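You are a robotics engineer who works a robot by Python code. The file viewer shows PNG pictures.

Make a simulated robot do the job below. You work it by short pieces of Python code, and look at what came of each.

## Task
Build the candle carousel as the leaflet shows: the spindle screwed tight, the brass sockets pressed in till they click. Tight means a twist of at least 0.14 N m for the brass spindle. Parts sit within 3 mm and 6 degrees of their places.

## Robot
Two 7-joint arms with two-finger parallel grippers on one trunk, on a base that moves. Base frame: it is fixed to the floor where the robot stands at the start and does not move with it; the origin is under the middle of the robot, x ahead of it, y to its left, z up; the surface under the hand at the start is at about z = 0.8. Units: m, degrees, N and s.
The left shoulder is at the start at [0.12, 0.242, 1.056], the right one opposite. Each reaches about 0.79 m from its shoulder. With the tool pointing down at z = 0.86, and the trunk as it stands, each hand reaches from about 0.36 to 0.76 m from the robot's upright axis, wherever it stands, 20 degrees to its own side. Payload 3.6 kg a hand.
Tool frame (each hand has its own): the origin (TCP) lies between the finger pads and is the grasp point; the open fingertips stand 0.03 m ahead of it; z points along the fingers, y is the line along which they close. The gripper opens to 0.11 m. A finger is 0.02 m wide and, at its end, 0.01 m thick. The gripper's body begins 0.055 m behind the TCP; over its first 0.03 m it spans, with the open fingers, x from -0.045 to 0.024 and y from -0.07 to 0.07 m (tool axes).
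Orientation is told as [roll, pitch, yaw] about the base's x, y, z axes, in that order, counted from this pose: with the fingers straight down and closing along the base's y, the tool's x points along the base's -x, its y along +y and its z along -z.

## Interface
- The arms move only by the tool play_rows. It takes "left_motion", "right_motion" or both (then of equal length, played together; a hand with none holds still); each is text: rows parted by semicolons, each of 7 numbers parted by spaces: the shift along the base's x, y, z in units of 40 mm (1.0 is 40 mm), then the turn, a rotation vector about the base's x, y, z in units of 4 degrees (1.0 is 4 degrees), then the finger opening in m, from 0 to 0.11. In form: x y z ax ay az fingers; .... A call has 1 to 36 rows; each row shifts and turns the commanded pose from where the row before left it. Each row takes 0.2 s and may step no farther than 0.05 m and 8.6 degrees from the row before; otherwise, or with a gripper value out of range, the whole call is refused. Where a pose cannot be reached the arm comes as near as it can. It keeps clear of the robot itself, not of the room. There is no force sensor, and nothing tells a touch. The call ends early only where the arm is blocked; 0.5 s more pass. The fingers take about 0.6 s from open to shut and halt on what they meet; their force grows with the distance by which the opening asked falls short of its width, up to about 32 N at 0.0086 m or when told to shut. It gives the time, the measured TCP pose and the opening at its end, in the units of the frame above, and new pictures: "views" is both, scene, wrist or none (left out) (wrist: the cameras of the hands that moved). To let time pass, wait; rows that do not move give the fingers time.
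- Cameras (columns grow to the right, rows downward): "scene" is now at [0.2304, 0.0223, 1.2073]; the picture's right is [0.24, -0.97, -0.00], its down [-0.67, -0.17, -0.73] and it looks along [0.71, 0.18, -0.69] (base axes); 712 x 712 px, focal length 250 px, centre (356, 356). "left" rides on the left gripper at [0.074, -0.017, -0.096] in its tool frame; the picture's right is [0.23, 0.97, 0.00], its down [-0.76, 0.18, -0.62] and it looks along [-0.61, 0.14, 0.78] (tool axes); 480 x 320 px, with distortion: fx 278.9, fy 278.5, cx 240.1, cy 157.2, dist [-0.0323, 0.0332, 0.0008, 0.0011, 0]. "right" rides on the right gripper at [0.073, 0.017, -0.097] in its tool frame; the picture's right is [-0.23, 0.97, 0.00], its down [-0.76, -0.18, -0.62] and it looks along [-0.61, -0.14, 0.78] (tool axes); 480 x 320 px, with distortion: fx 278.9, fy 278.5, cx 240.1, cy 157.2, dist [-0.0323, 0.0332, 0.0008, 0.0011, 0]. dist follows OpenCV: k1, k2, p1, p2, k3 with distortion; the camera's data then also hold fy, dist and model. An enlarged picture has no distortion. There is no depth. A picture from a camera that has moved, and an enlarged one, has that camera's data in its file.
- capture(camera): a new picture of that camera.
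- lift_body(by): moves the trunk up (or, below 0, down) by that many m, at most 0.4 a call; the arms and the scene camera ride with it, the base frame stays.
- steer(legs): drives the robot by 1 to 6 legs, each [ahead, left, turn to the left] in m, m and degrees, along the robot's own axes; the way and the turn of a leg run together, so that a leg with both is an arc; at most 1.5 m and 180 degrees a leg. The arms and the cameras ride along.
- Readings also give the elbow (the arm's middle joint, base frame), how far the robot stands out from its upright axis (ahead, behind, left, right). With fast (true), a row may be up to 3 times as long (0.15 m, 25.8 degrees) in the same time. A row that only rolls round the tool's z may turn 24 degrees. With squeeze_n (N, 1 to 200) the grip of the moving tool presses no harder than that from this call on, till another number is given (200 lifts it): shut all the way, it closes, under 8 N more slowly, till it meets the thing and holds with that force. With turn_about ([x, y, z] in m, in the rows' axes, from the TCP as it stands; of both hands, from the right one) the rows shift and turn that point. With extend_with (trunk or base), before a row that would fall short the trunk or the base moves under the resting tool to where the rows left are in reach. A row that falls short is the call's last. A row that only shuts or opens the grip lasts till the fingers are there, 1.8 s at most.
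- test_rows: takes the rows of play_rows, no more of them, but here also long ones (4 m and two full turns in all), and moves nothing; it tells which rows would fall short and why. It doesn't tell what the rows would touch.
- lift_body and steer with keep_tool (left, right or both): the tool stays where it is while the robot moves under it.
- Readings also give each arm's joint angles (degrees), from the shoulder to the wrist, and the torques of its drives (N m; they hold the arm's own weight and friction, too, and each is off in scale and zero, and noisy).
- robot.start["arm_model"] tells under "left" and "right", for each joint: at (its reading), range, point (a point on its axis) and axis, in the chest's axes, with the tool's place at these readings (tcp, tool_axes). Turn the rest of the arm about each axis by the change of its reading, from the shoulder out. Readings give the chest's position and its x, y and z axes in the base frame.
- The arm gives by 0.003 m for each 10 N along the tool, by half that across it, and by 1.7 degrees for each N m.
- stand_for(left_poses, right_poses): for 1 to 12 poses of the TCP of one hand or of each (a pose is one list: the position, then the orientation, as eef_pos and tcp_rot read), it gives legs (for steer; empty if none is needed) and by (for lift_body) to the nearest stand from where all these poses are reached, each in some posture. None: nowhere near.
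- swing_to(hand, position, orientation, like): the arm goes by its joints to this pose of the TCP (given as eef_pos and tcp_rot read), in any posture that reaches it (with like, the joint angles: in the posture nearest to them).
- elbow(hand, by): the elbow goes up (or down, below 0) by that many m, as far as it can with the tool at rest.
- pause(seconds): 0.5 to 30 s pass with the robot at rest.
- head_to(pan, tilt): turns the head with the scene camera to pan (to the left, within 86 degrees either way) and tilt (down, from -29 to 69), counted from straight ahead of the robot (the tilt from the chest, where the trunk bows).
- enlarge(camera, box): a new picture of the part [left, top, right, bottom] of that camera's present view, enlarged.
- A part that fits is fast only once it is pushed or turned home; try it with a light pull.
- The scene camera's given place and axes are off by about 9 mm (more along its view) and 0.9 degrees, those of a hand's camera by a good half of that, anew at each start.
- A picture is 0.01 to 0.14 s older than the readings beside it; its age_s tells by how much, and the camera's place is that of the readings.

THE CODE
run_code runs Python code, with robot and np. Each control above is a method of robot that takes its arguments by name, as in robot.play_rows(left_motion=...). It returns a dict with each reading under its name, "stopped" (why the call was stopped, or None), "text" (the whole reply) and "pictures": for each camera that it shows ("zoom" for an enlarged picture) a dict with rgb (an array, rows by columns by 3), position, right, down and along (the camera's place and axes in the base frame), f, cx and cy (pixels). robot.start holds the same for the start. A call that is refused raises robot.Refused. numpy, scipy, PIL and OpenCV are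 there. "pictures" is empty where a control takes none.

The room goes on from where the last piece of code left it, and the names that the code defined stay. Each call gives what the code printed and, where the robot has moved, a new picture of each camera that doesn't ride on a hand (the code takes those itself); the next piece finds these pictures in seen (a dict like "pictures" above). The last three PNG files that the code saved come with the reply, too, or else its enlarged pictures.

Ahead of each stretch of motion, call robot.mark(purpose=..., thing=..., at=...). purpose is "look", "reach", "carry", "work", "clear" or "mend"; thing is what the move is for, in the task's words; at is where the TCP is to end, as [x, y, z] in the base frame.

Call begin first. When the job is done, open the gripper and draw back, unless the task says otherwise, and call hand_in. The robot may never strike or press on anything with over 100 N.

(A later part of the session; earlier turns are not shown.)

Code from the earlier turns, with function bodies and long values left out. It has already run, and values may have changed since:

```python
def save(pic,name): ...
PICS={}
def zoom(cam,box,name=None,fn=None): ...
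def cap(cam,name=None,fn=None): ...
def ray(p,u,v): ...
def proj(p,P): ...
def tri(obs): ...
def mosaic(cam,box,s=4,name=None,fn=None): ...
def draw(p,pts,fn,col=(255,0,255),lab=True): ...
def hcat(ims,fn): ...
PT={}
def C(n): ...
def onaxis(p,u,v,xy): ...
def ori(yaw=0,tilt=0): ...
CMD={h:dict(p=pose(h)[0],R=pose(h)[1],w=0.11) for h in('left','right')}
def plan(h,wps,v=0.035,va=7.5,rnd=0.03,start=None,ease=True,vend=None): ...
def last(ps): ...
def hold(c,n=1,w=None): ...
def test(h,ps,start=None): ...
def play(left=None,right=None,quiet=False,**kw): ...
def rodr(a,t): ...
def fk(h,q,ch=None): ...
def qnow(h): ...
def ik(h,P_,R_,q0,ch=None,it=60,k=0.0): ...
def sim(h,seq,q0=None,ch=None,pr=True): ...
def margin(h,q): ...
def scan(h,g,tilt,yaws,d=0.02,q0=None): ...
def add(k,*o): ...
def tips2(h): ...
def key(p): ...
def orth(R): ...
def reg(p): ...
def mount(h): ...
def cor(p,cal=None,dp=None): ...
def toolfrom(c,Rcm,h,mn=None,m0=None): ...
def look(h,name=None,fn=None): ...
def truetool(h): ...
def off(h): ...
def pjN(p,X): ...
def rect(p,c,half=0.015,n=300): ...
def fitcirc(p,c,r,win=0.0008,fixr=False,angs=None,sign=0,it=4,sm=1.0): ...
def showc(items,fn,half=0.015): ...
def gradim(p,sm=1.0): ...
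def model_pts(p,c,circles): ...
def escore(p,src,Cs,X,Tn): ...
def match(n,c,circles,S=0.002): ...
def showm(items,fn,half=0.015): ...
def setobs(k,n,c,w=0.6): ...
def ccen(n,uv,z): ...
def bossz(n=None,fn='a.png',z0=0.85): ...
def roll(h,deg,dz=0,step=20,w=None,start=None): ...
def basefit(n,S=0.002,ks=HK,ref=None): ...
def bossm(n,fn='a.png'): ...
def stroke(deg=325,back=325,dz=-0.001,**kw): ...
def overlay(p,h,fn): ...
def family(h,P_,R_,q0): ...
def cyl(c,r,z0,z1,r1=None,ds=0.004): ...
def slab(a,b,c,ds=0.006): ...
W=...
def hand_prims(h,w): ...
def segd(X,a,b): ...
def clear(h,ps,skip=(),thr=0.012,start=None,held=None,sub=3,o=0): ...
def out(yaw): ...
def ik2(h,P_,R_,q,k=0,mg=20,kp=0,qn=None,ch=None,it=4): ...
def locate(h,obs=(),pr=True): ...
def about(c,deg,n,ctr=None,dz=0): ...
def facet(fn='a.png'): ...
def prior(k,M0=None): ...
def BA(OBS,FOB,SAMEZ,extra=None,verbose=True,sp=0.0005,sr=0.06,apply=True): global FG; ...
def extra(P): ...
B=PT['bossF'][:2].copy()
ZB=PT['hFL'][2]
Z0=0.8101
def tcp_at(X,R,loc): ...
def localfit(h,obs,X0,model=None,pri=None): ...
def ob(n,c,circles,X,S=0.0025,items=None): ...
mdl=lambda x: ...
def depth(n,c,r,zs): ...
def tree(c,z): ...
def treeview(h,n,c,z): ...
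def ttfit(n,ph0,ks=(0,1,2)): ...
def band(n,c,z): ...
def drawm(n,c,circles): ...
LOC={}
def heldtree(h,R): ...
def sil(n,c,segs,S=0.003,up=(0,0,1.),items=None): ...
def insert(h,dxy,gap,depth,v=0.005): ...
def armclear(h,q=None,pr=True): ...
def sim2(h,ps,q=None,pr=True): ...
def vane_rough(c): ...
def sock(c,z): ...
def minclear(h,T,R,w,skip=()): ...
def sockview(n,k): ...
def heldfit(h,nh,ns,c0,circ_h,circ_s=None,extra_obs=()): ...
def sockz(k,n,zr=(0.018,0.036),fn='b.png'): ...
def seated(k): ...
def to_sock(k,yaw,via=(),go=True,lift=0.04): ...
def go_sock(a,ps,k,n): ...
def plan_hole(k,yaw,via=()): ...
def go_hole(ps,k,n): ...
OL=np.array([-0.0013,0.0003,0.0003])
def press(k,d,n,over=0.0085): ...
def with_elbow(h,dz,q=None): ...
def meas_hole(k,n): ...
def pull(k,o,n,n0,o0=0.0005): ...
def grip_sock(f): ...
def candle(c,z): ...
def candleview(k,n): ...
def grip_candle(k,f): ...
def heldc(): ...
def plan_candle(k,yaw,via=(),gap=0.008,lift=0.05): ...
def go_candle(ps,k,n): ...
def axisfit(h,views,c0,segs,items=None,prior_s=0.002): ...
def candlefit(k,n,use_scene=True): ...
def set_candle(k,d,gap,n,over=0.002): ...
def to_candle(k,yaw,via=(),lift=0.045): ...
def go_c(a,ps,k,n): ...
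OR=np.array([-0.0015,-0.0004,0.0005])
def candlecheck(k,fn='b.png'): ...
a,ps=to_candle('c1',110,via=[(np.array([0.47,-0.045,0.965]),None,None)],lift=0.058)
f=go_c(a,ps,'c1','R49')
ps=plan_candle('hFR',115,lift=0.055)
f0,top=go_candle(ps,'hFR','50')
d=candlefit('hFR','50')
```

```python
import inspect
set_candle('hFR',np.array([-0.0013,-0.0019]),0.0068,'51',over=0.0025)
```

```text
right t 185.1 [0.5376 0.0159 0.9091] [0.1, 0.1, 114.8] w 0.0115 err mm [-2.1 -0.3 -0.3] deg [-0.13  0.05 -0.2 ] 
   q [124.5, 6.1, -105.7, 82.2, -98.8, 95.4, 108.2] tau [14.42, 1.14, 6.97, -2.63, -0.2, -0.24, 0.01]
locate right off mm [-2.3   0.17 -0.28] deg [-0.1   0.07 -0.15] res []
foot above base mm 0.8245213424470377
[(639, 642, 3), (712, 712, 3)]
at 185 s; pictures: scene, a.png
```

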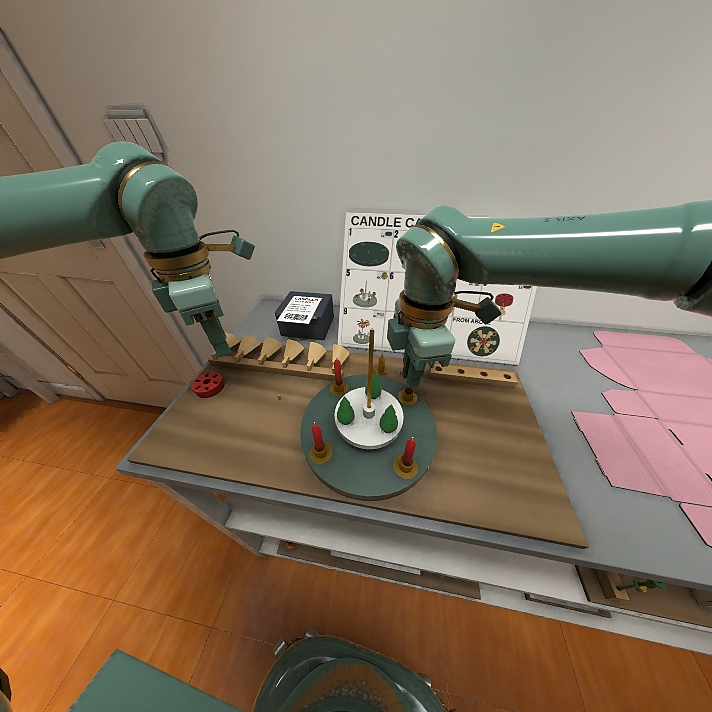

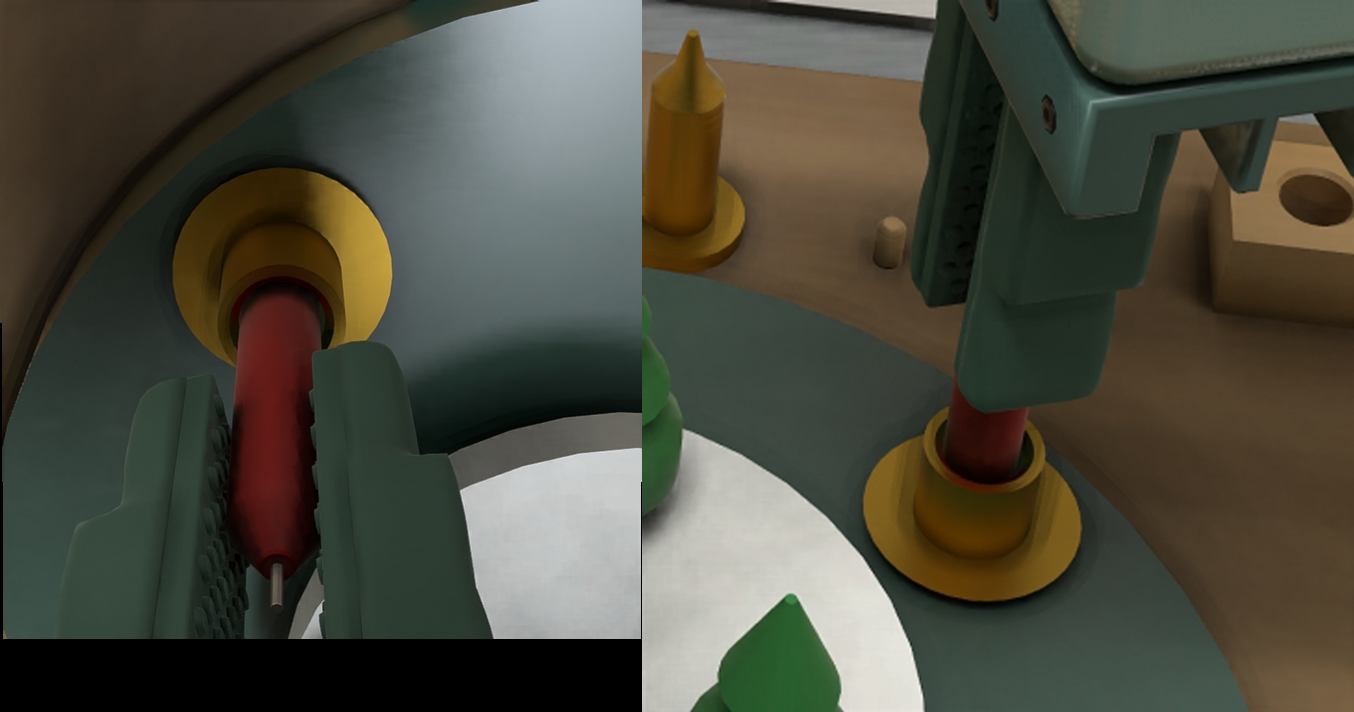

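```python
W['kFR']=candle(PT['hFR'],ZB+0.003)
print(list(PICS.keys()))
p=cap('left','L52',None)
save(p,'a.png')
m=mosaic('left',[0,0,480,320],3,'L52m','b.png')
```

```text
['L0a', 'L0b', 'R0a', 'L0', 'R0', 'S0', 'Lf1', 'Lf2', 'Rf1', 'Rf2', 'Sf1', 'Sf2', 'Sboss', 'Sstud', 'Stt', 'Str', 'Scd', 'Str3', 'Sfull', 'L1raw', 'R1raw', 'L1', 'R1', 'S1', 'Sg1', 'Sg2', 'Lf3', 'Rf3', 'R2', 'Sg3', 'R3', 'Sg4', 'S3', 'tmp', 'Sb1', 'Sb2', 'Sb2m', 'Sb3', 'Sb4', 'R4', 'Sb5', 'Sb6', 'Sb7', 'Sb7z', 'Sb8', 'Sb8z', 'Sb9', 'Sb9z', 'Sb10', 'Sb10z', 'Sb11', 'Sb11z', 'Sb12', 'Sb12z', 'R5', 'Sg5', 'R6', 'R7', 'Sg6', 'tmp2', 'R8', 'Sb13', 'R9', 'Stip', 'R10', 'S10', 'R11', 'R12', 'S12', 'Rtree', 'Ltree', 'L13', 'R13', 'S13', 'L14', 'R14', 'L15', 'S15', 'L16', 'S16', 'R17', 'S17', 'L17', 'R18', 'S18', 'L18', 'L19', 'S19', 'S19b', 'L20', 'S20', 'Ssk', 'L21', 'S21', 'L22', 'S22', 'S23', 'L23', 'S24', 'L24', 'S25', 'L25', 'L26', 'S26', 'L27', 'S27', 'S28', 'L28', 'S29', 'L29', 'S30', 'L31', 'S31', 'L32', 'S32', 'S33', 'L33', 'S34', 'L34', 'L35', 'S35', 'L36', 'S36', 'S37', 'L37', 'S38', 'L38', 'R39', 'S39', 'R40', 'R41', 'S41', 'R42', 'S42', 'R43', 'R44', 'S44', 'R45', 'S45', 'R46', 'R47', 'S47', 'R48', 'S48', 'R49', 'R50', 'S50', 'R51', 'S51']
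at 185 s; pictures: a.png, b.png
```

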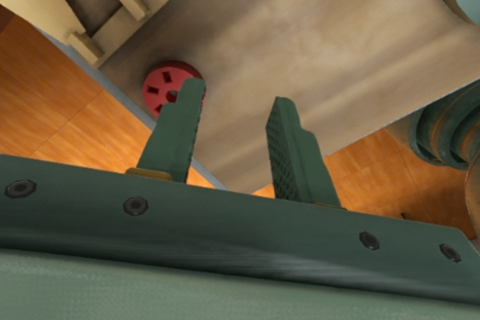

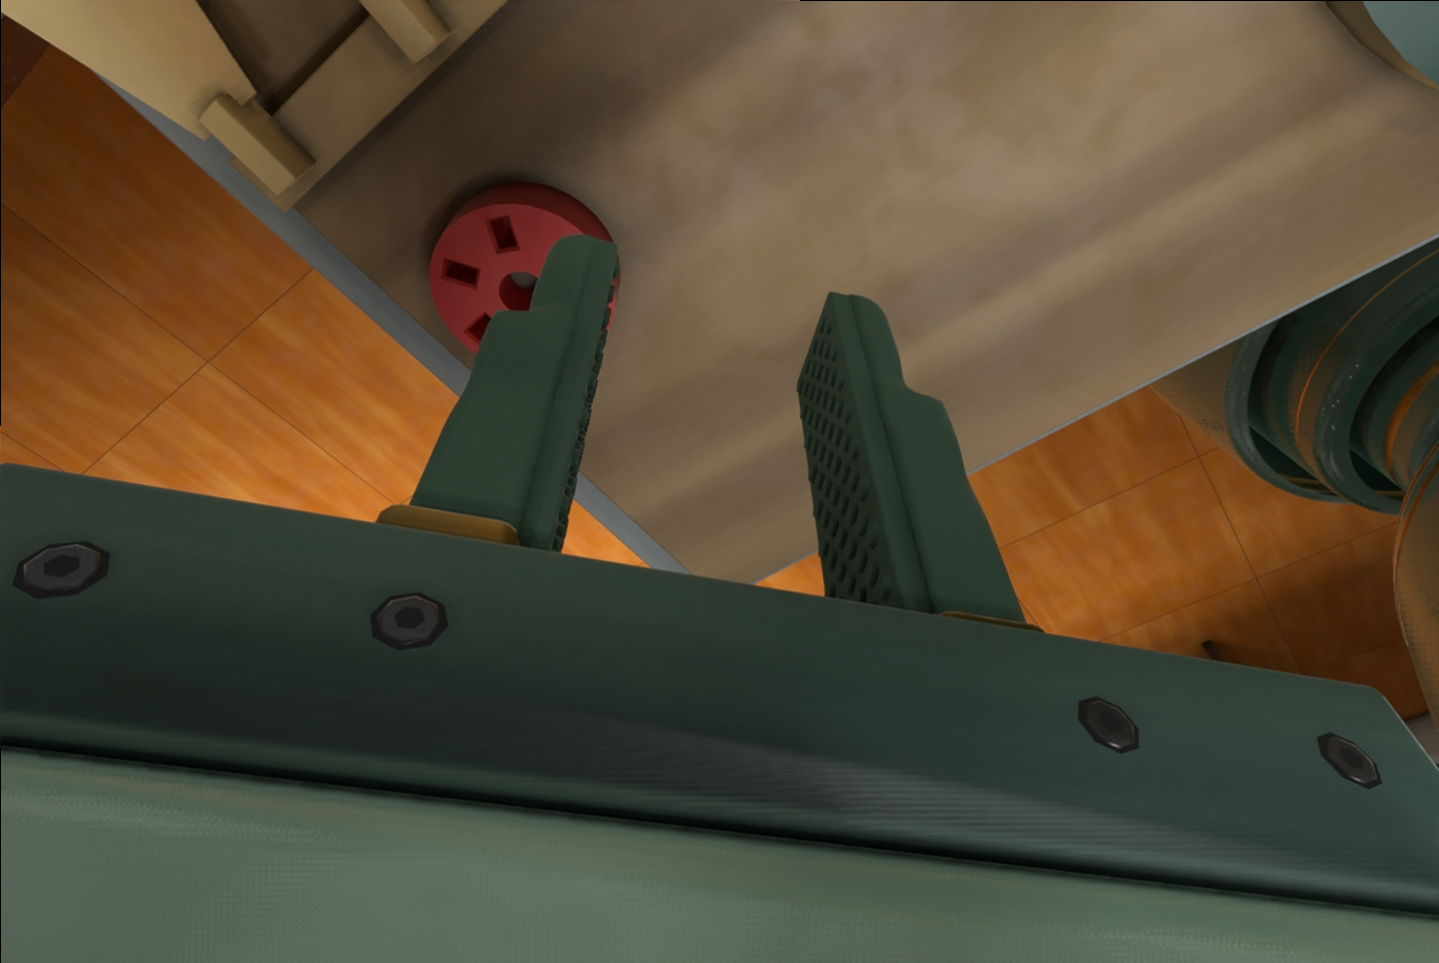

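```python
locate('left')
m=mosaic('left',[0,0,220,130],6,'L52','a.png')
for n in ['Lf1','Lf2','Rf1','Rf2','Sf1','Sf2','Lf3','Rf3','L0a','L0b','R0a','Sfull']:
    print(n,PICS[n]['rgb'].shape,round(PICS[n]['f']),np.round(PICS[n]['position'],3))
save(PICS['Sfull'],'b.png')
```

```text
locate left off mm [-0.96  0.49  2.17] deg [-0.06  0.26 -0.  ] res []
Lf1 (600, 599, 3) 1645 [0.282 0.189 1.212]
Lf2 (602, 600, 3) 1658 [0.282 0.189 1.212]
Rf1 (601, 600, 3) 1651 [ 0.333 -0.058  1.206]
Rf2 (601, 599, 3) 1657 [ 0.333 -0.058  1.206]
Sf1 (712, 712, 3) 775 [0.23  0.022 1.207]
Sf2 (712, 712, 3) 655 [0.23  0.022 1.207]
Lf3 (551, 1200, 3) 1380 [0.374 0.374 1.012]
Rf3 (634, 1141, 3) 1665 [0.552 0.086 1.156]
L0a (320, 480, 3) 442 [0.282 0.189 1.212]
L0b (320, 480, 3) 442 [0.282 0.189 1.212]
R0a (320, 480, 3) 401 [ 0.333 -0.058  1.206]
Sfull (712, 712, 3) 250 [0.23  0.022 1.207]
at 185 s; pictures: a.png, b.png
```

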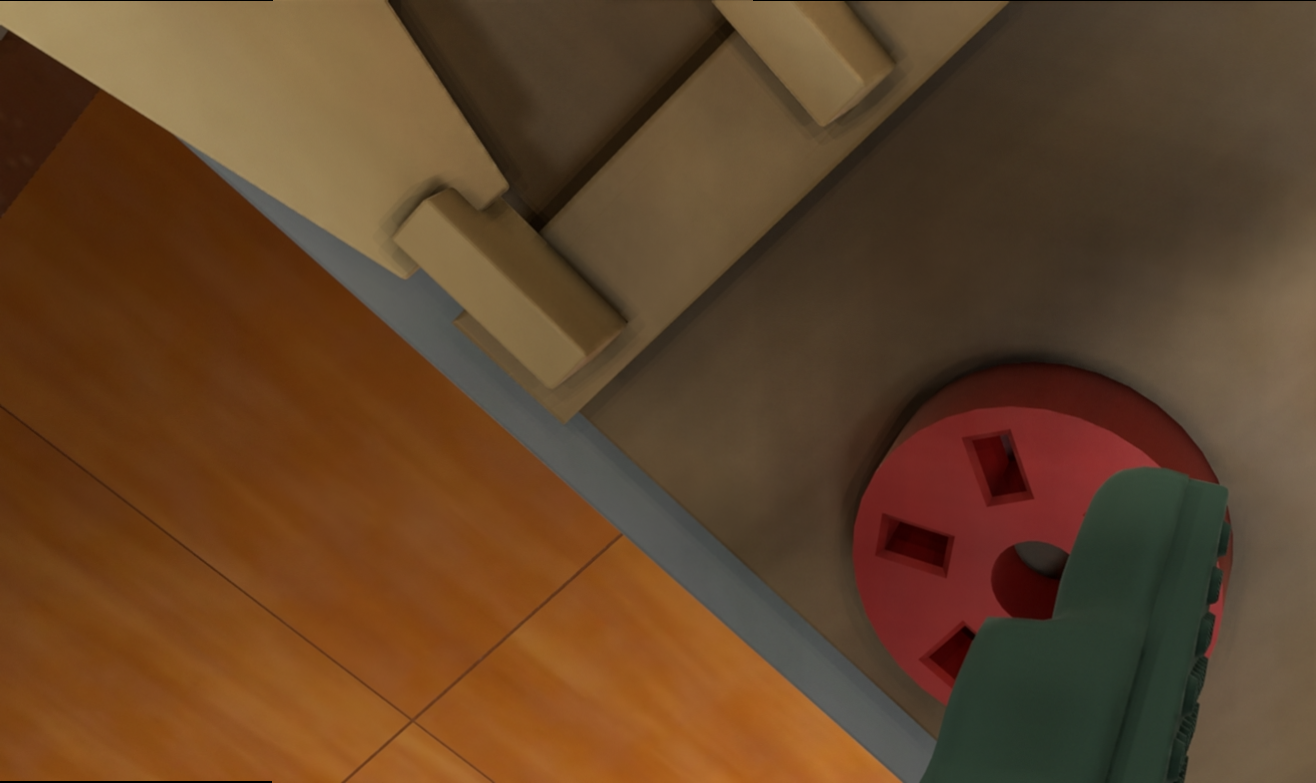

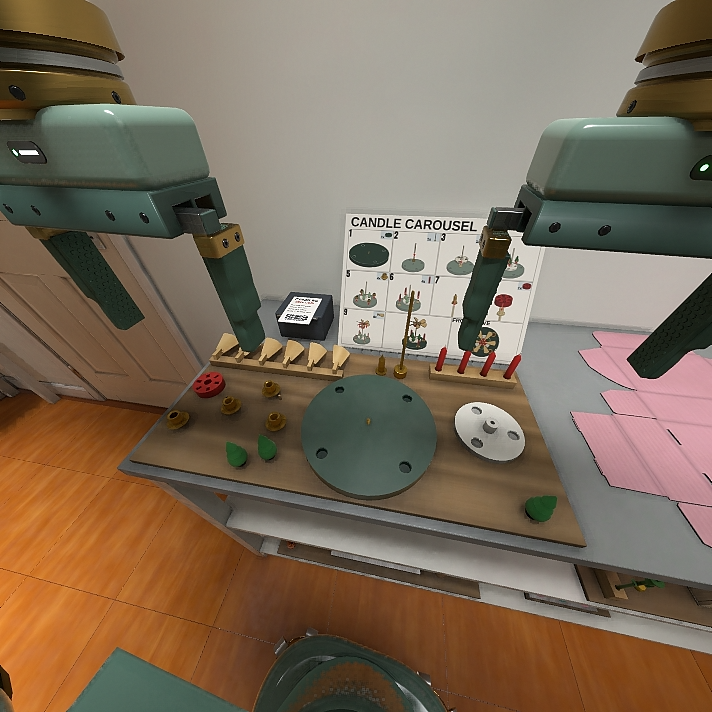

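```python
def campose(h,T,R):
    t,Rm=mount(h); Rcm=R@Rm.T; c=T-Rcm@t
    return dict(position=c,right=Rcm[:,0],down=Rcm[:,1],along=Rcm[:,2],f=278.9,cx=240.1,cy=157.2)
cR=CMD['right']
Rp=ori(100,15);Tp=np.array([0.49,-0.16,1.03])
q=campose('right',Tp,Rp);print(q['position'].round(3),[proj(q,np.r_[B[:2],z]).round() for z in(0.99,1.03,1.08)], proj(q,Tp+Rp[:,2]*0.03))
s0=dict(p=cR['p'],R=cR['R'],w=0.026)
pr_=plan('right',[(cR['p']+[0,0,0.075],None,None),(Tp,Rp,None)],start=s0,rnd=0.02,v=0.035)
clear('right',pr_,start=s0,o=OR);sim2('right',pr_);print(test('right',hold(s0)+pr_))
cp=PT['captip'];Rg=ori(90)
G=np.r_[cp[:2],0.859]-OL
pl=plan('left',[(G+[0,0,0.085],Rg,0.035),(G,None,None)],rnd=0.025,v=0.03)
clear('left',pl,o=OL,thr=0.02);sim2('left',pl);print(test('left',pl))
```

```text
[ 0.49  -0.257  1.105] [array([267., 243.]), array([272., 279.]), array([278., 332.])] [241.1796 116.8426]
clearance right 10 rows: {'kFR-tip': (np.float64(4.8), 0), 'kFR-fing': (np.float64(7.7), 0)}
pred q [136.  45. -98. 106. -89. 103. 108.] min margin 29 elbow [ 0.33 -0.44  1.17] arm clearance {}
every row is in reach
clearance left 14 rows: {'kFL-tip': (np.float64(19.3), 6), 'cap-tip': (np.float64(7.9), 13), 'base-tip': (np.float64(3.2), 13), 'cap-fing': (np.float64(11.8), 13), 'board-tip': (np.float64(18.0), 13)}
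pred q [ 116.   15. -107.   73. -105.   95.  -63.] min margin 32 elbow [0.43 0.29 1.1 ] arm clearance {}
every row is in reach
at 185 s; pictures: scene
```

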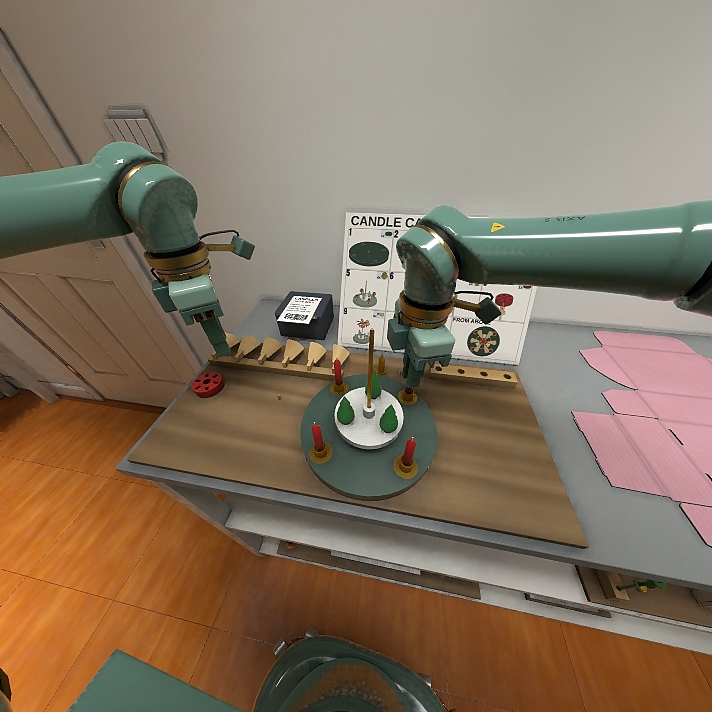

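```python
for yaw,tilt,Tp in [(100,40,[0.50,-0.16,1.10]),(105,45,[0.50,-0.17,1.08]),(105,50,[0.49,-0.17,1.07]),(110,45,[0.51,-0.16,1.08])]:
    Rp=ori(yaw,tilt);Tp=np.array(Tp)
    q=campose('right',Tp,Rp);print(yaw,tilt,q['position'].round(3),[proj(q,np.r_[B[:2],z]).round() for z in(0.93,0.99,1.03,1.08)], proj(q,Tp+Rp[:,2]*0.03).round())
    pr_=plan('right',[(cR['p']+[0,0,0.075],None,None),(Tp,Rp,None)],start=s0,rnd=0.02,v=0.035)
    sim2('right',pr_);print(test('right',hold(s0)+pr_))
for yaw in (90,110,120,135,150,180):
    for z in (0.859,0.863):
        print(yaw,z,minclear('left',np.r_[cp[:2],z],ori(yaw),0.032,skip=('cap',)))
print(W['base'].min(0),W['base'].max(0))
```

```text
100 40 [ 0.504 -0.279  1.128] [array([247.,  69.]), array([254., 109.]), array([258., 138.]), array([265., 175.])] [241. 117.]
pred q [129.  51. -85.  96. -74. 100. 102.] min margin 29 elbow [ 0.33 -0.46  1.14] arm clearance {}
every row is in reach
105 45 [ 0.515 -0.29   1.098] [array([230.,  70.]), array([237., 112.]), array([242., 141.]), array([248., 178.])] [241. 117.]
pred q [124.  53. -84.  96. -70. 100.  93.] min margin 29 elbow [ 0.32 -0.47  1.12] arm clearance {}
every row is in reach
105 50 [ 0.506 -0.291  1.077] [array([219.,  60.]), array([227., 104.]), array([232., 133.]), array([239., 171.])] [241. 117.]
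pred q [119.  56. -81.  99. -66.  96.  94.] min margin 29 elbow [ 0.31 -0.48  1.1 ] arm clearance {}
every row is in reach
110 45 [ 0.536 -0.279  1.098] [array([222.,  69.]), array([229., 111.]), array([234., 141.]), array([240., 179.])] [241. 117.]
pred q [124.  49. -86.  90. -70. 104.  86.] min margin 29 elbow [ 0.34 -0.46  1.12] arm clearance {}
every row is in reach
90 0.859 (np.float64(0.004680545651603772), 'basetip')
90 0.863 (np.float64(0.0049297585134670495), 'basetip')
110 0.859 (np.float64(0.002929074178265761), 'basetip')
110 0.863 (np.float64(0.003312776319967455), 'basetip')
120 0.859 (np.float64(0.003387806773737535), 'basetip')
120 0.863 (np.float64(0.0037245464342032034), 'basetip')
135 0.859 (np.float64(0.005649448837225517), 'basetip')
135 0.863 (np.float64(0.005857583423971238), 'basetip')
150 0.859 (np.float64(0.010186083450341539), 'basetip')
150 0.863 (np.float64(0.010302975660539806), 'basetip')
180 0.859 (np.float64(0.017999999999999933), 'boardtip')
180 0.863 (np.float64(0.021863601957720163), 'basetip')
[ 0.3511 -0.0416  0.811 ] [0.5811 0.1884 0.8315]
at 185 s; pictures: scene
```

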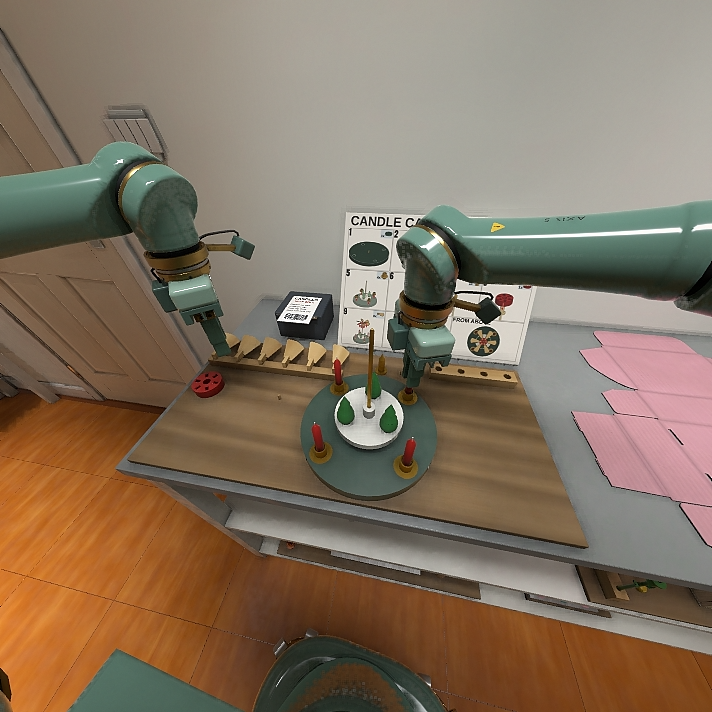

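```python
Rp=ori(103,50);Tp=np.array([0.495,-0.17,1.13])
q=campose('right',Tp,Rp);print(q['position'].round(3),[proj(q,np.r_[B[:2],z]).round() for z in(0.93,0.99,1.03,1.08)])
pr_=plan('right',[(cR['p']+[0,0,0.08],None,None),(Tp,Rp,None)],start=s0,rnd=0.02,v=0.035)
clear('right',pr_,start=s0,o=OR,thr=0.02);sim2('right',pr_);tx=test('right',hold(s0)+pr_);print(tx)
G=np.r_[cp[:2],0.8625]-OL
pl=plan('left',[(G+[0,0,0.085],ori(90),0.028),(G+[0,0,0.038],None,None)],rnd=0.025,v=0.03)
clear('left',pl,o=OL,thr=0.02)
if 'every row' in tx:
    robot.mark(purpose='clear',thing='candle',at=Tp.tolist())
    r=play(right=hold(s0)+pr_)
    candlecheck('hFR')
    look('right','R53raw','a.png')
    u,v=proj(cor(cap('scene')),[0.72,-0.02,0.93]);mosaic('scene',[330,200,560,380],5,'Sleaf','c.png')
```

```text
[ 0.506 -0.292  1.137] [array([222.,  15.]), array([229.,  58.]), array([234.,  87.]), array([241., 124.])]
clearance right 11 rows: {'kFR-tip': (np.float64(4.8), 0), 'kFR-fing': (np.float64(7.8), 0)}
pred q [126.  53. -80.  93. -66. 102.  97.] min margin 29 elbow [ 0.32 -0.47  1.13] arm clearance {}
every row is in reach
clearance left 13 rows: {'cap-tip': (np.float64(12.8), 12)}
right t 188.2 [ 0.493  -0.1706  1.1305] [0.1, -50.0, 102.8] w 0.0266 err mm [-2.  -0.6  0.5] deg [-0.01  0.06 -0.12] 
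   q [125.4, 53.2, -80.6, 93.3, -66.1, 101.1, 96.8] tau [12.42, -3.91, 7.28, -1.3, 0.51, 0.09, 0.11]
at 188 s; pictures: scene, b.png, a.png, c.png
```

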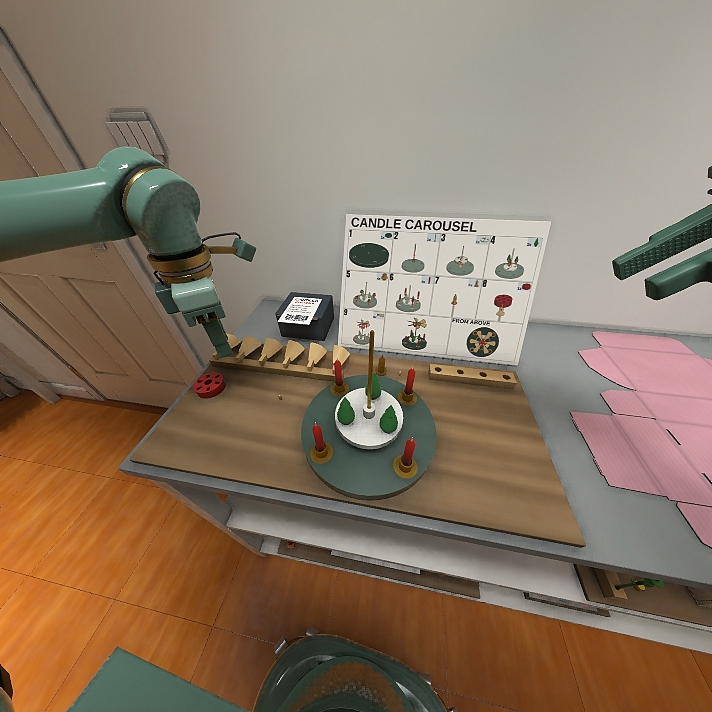

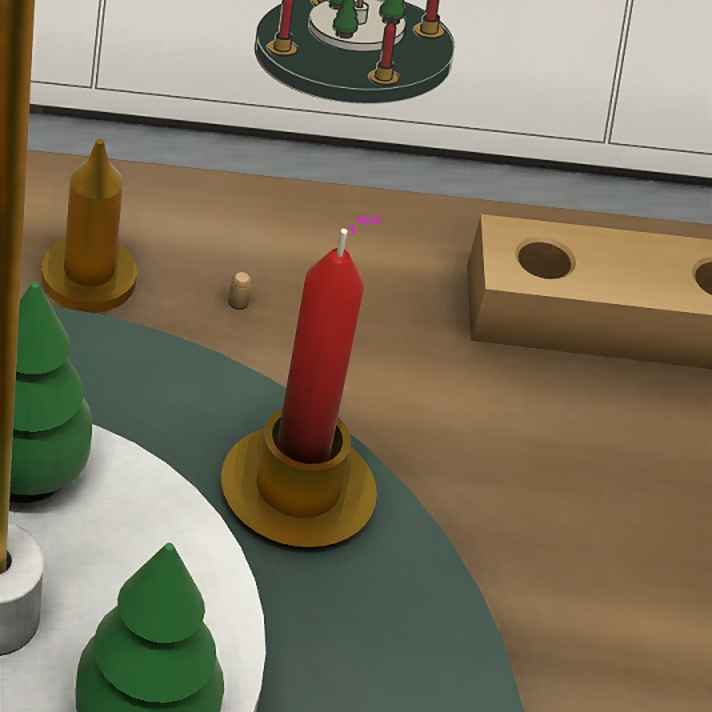

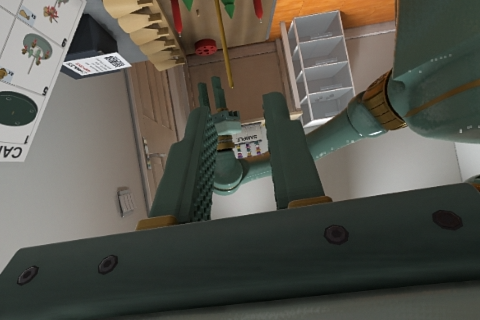

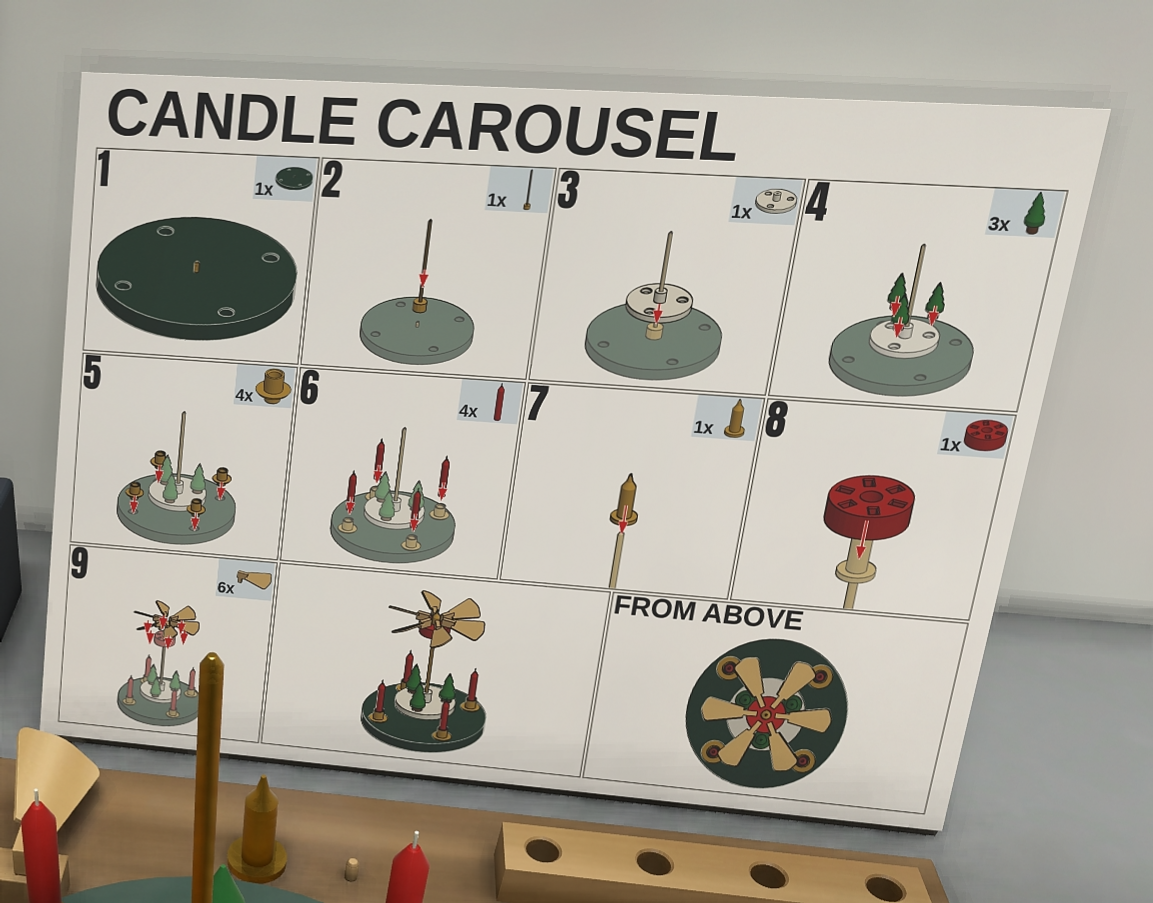

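```python
locate('right')
a=zoom('scene',[350,310,390,350]);b=zoom('scene',[395,305,445,355]);c=zoom('scene',[455,315,510,370])
hcat([a['rgb'],b['rgb'],c['rgb']],'a.png')
m=mosaic('scene',[190,320,400,410],7,'S53','b.png')
m=mosaic('right',[100,0,280,110],6,'R53','c.png')
```

```text
locate right off mm [-2.31 -0.4  -0.03] deg [-0.    0.09 -0.21] res []
[(712, 712, 3), (712, 712, 3), (712, 712, 3)]
at 188 s; pictures: b.png, c.png
```

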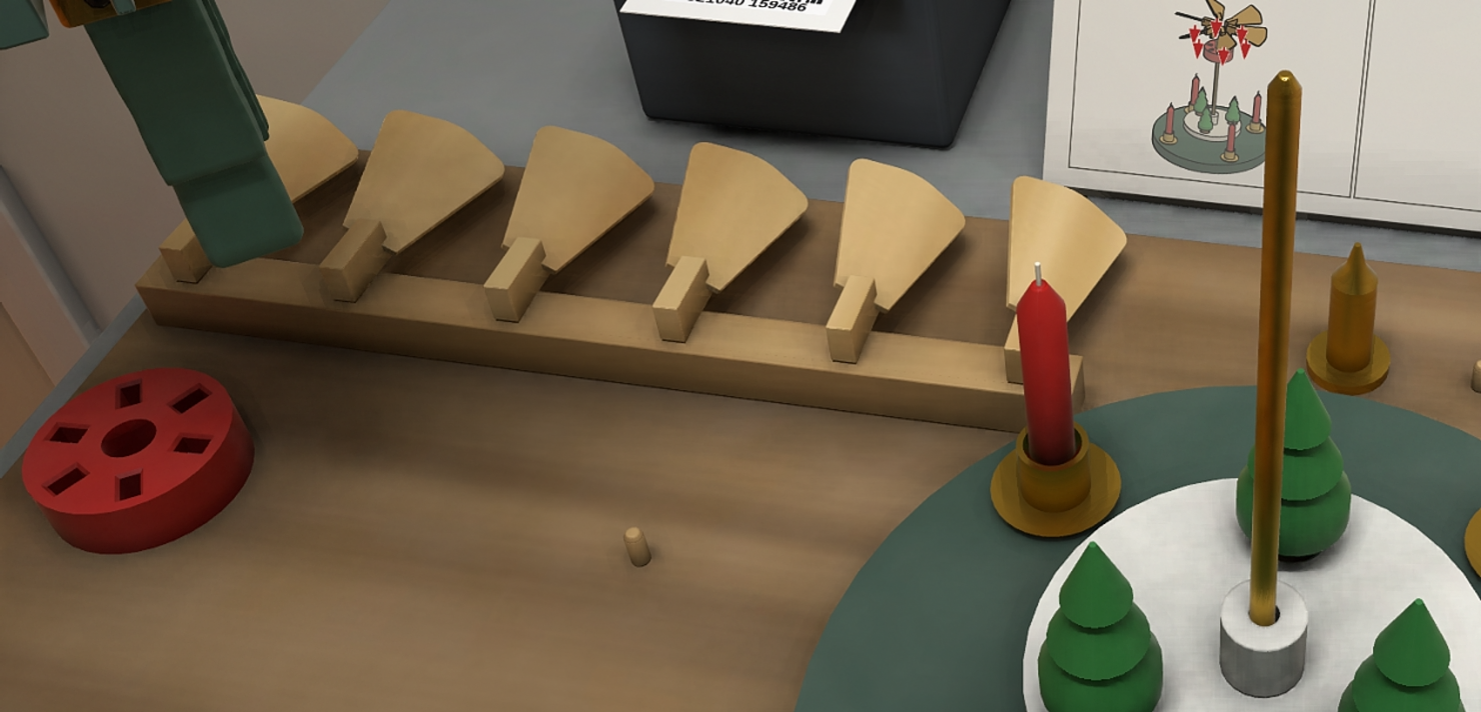

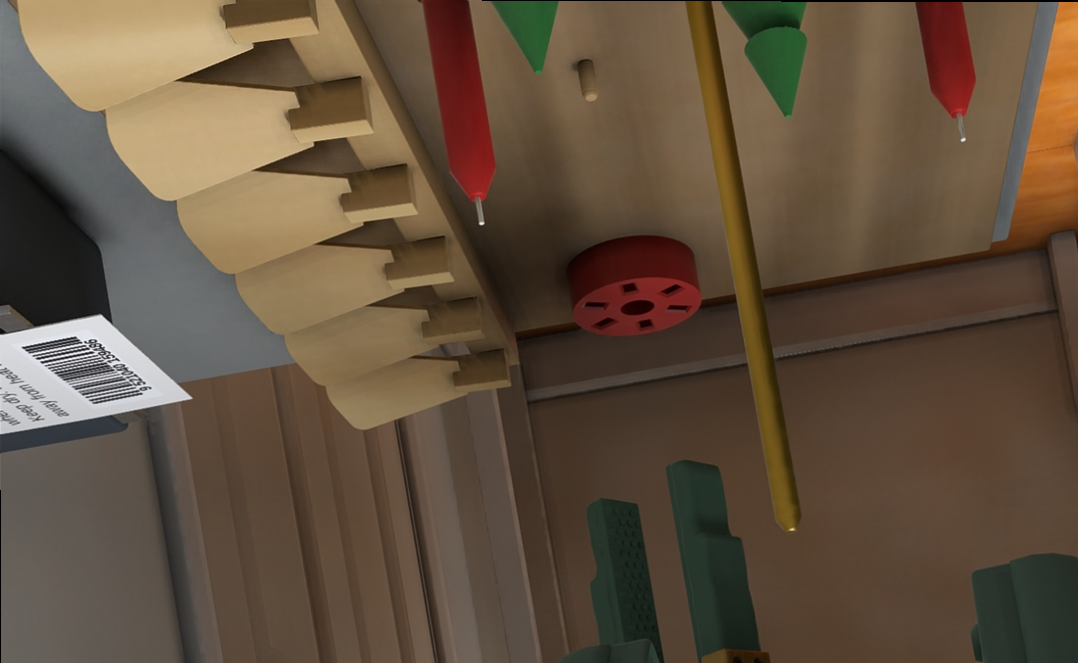

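```python
robot.mark(purpose='reach',thing='brass cap',at=G.tolist())
pl=plan('left',[(G+[0,0,0.085],ori(90),0.028),(G+[0,0,0.034],None,None)],rnd=0.025,v=0.03)
r=play(left=pl);locate('left')
look('left','L54raw')
m=mosaic('left',[0,0,480,160],3,'L54w','b.png')
mosaic('left',[160,0,320,130],6,'L54')
u,v=proj(cor(cap('scene')),cp);mosaic('scene',[u-35,v-35,u+35,v+35],10,'S54')
hcat([PICS['L54']['rgb'],PICS['S54']['rgb']],'a.png')
```

```text
left t 191.2 [0.6133 0.076  0.8968] [0.0, -0.2, 90.1] w 0.0287 err mm [-0.3 -0.7  0.6] deg [0.2 0.  0.1] 
   q [119.2, 14.5, -106.0, 71.7, -104.5, 99.0, -66.0] tau [17.95, 1.62, 6.02, -1.67, -0.01, -0.22, -0.02]
locate left off mm [ 0.59 -0.56  0.53] deg [ 0.2  -0.02  0.09] res []
[(784, 963, 3), (712, 712, 3)]
at 191 s; pictures: scene, b.png, a.png
```

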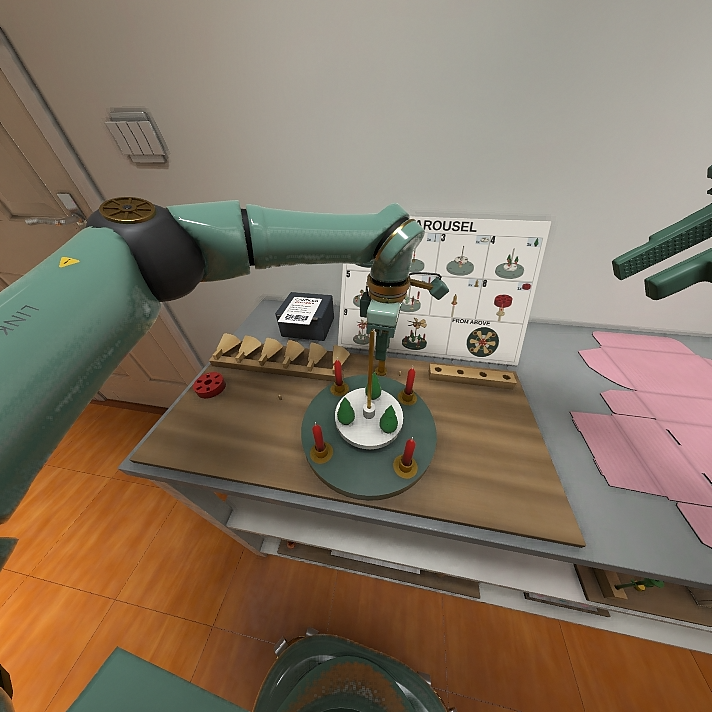

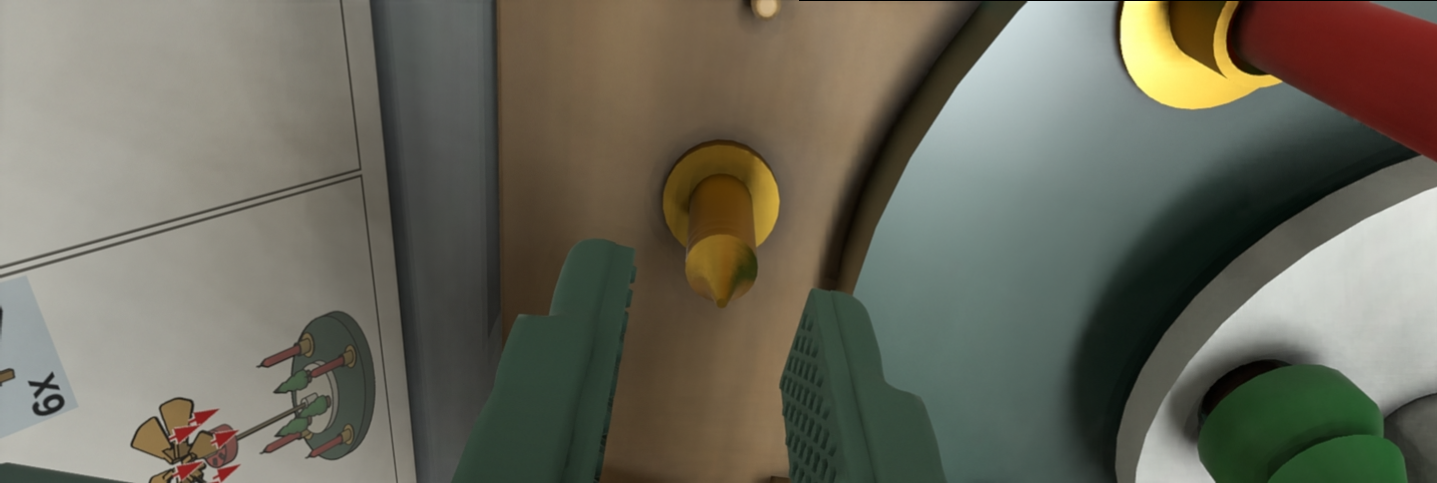

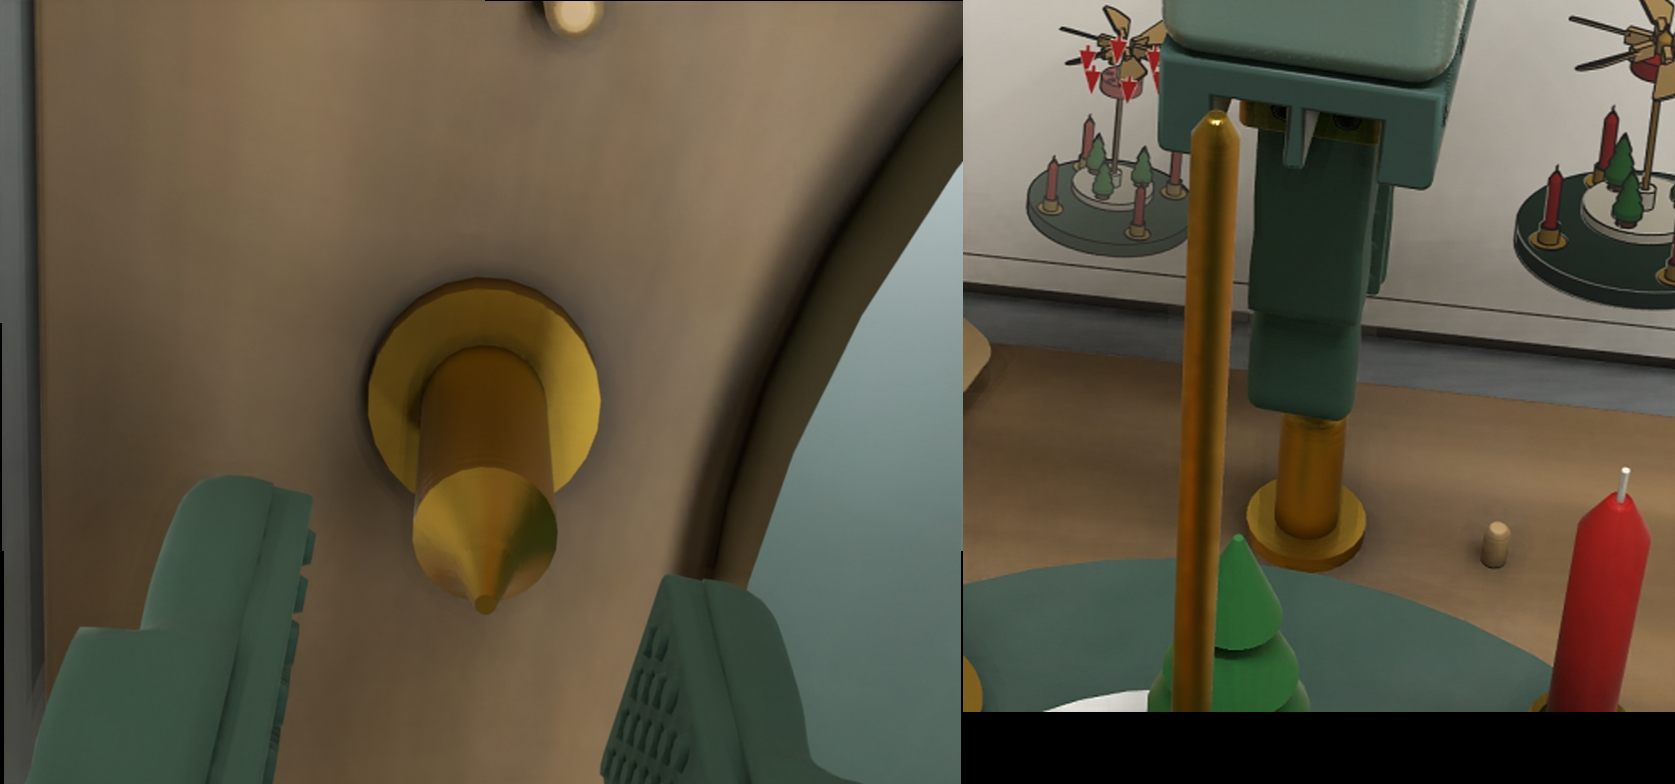

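```python
print(tri([(C('L54'),485,605),(C('S53'),1357,244)]))
print(tri([(C('L54'),484,401),(C('S54'),343,519)]))
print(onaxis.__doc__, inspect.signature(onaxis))
X,_=tri([(C('L54'),484,401),(C('S54'),343,519)])
pL=C('L54')
for nm,(u,v),w in [('flange',(484,401),232),('barreltop',(485,533),143),('tip',(485,605),22)]:
    o,d=ray(pL,u,v);s=((X[:2]-o[:2])@d[:2])/(d[:2]@d[:2]);P=o+s*d
    print(nm,P.round(4),'dia',w/pL['f']*((P-o)@pL['along'])*1000)
T,R=truetool('left');print(T, 'cap in tool',R.T@(X-T))
```

```text
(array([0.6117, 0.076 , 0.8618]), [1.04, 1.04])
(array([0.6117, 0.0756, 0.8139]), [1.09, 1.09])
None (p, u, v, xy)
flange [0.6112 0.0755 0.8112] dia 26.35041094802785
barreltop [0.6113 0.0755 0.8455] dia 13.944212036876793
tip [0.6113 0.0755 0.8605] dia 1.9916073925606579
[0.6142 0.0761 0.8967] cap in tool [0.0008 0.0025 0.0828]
at 191 s; pictures: none, as the robot has not moved
```

```python
obs=[('L54',485,605,'tip'),('S53',1357,244,'tip'),('L54',484,401,'fl'),('S54',343,519,'fl'),('S53',1349,358,'fl'),('L54',574,12,'pg'),('S54',535,527,'pg')]
def model(x): return {'tip':np.r_[x[:2],x[2]],'fl':np.r_[x[:2],x[3]],'pg':np.r_[x[4:6],x[6]]}
x=localfit('left',obs,np.r_[0.6117,0.076,0.8615,0.8144,0.6133,0.036,0.8234],model,lambda x:[(x[3]-0.8146)/0.0007,(x[6]-0.8234)/0.0007])
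print(x);T,R=truetool('left');print(T,'cap in tool',R.T@(np.r_[x[:2],x[3]]-T))
```

```text
localfit res [ 0.2 -0.2  1.8 -0.1 -0.6  1.   0.4  0.4 -0.9  0.5  0.3 -0.1 -0.2 -0.7  0.5 -1.9] sd mm [0.4  0.14 0.42] off [0.33 1.11 1.57]
[0.6112 0.0764 0.863  0.8149 0.6124 0.0357 0.822 ]
[0.6139 0.0778 0.8978] cap in tool [0.0017 0.0027 0.0828]
at 191 s; pictures: none, as the robot has not moved
```

```python
T,R=truetool('left');capc=np.r_[x[:2],Z0]
d=R@np.array([0.0014,0.0021,0]);G2=CMD['left']['p']+[d[0],d[1],-0.0345]
ps=plan('left',[(G2,None,None)],v=0.014)
robot.mark(purpose='reach',thing='brass cap',at=G2.tolist())
r=play(left=ps+hold(last(ps),1)+hold(last(ps),1,0.0),squeeze_n=5);locate('left')
mosaic('left',[160,20,320,160],6,'L55')
u,v=proj(cor(cap('scene')),cp);mosaic('scene',[u-35,v-35,u+35,v+35],10,'S55')
hcat([PICS['L55']['rgb'],PICS['S55']['rgb']],'a.png')
```

```text
left t 193.7 [0.6109 0.0765 0.862 ] [0.1, -0.2, 90.1] w 0.0139 err mm [-0.6  1.2  0.3] deg [0.2 0.1 0.1] 
   q [115.6, 14.4, -106.5, 72.2, -105.8, 95.5, -63.6] tau [18.49, 0.26, 5.91, -1.48, 0.02, -0.18, -0.03]
locate left off mm [-0.06  0.17 -0.05] deg [0.21 0.06 0.03] res []
[(844, 964, 3), (712, 712, 3)]
at 194 s; pictures: scene, a.png
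```

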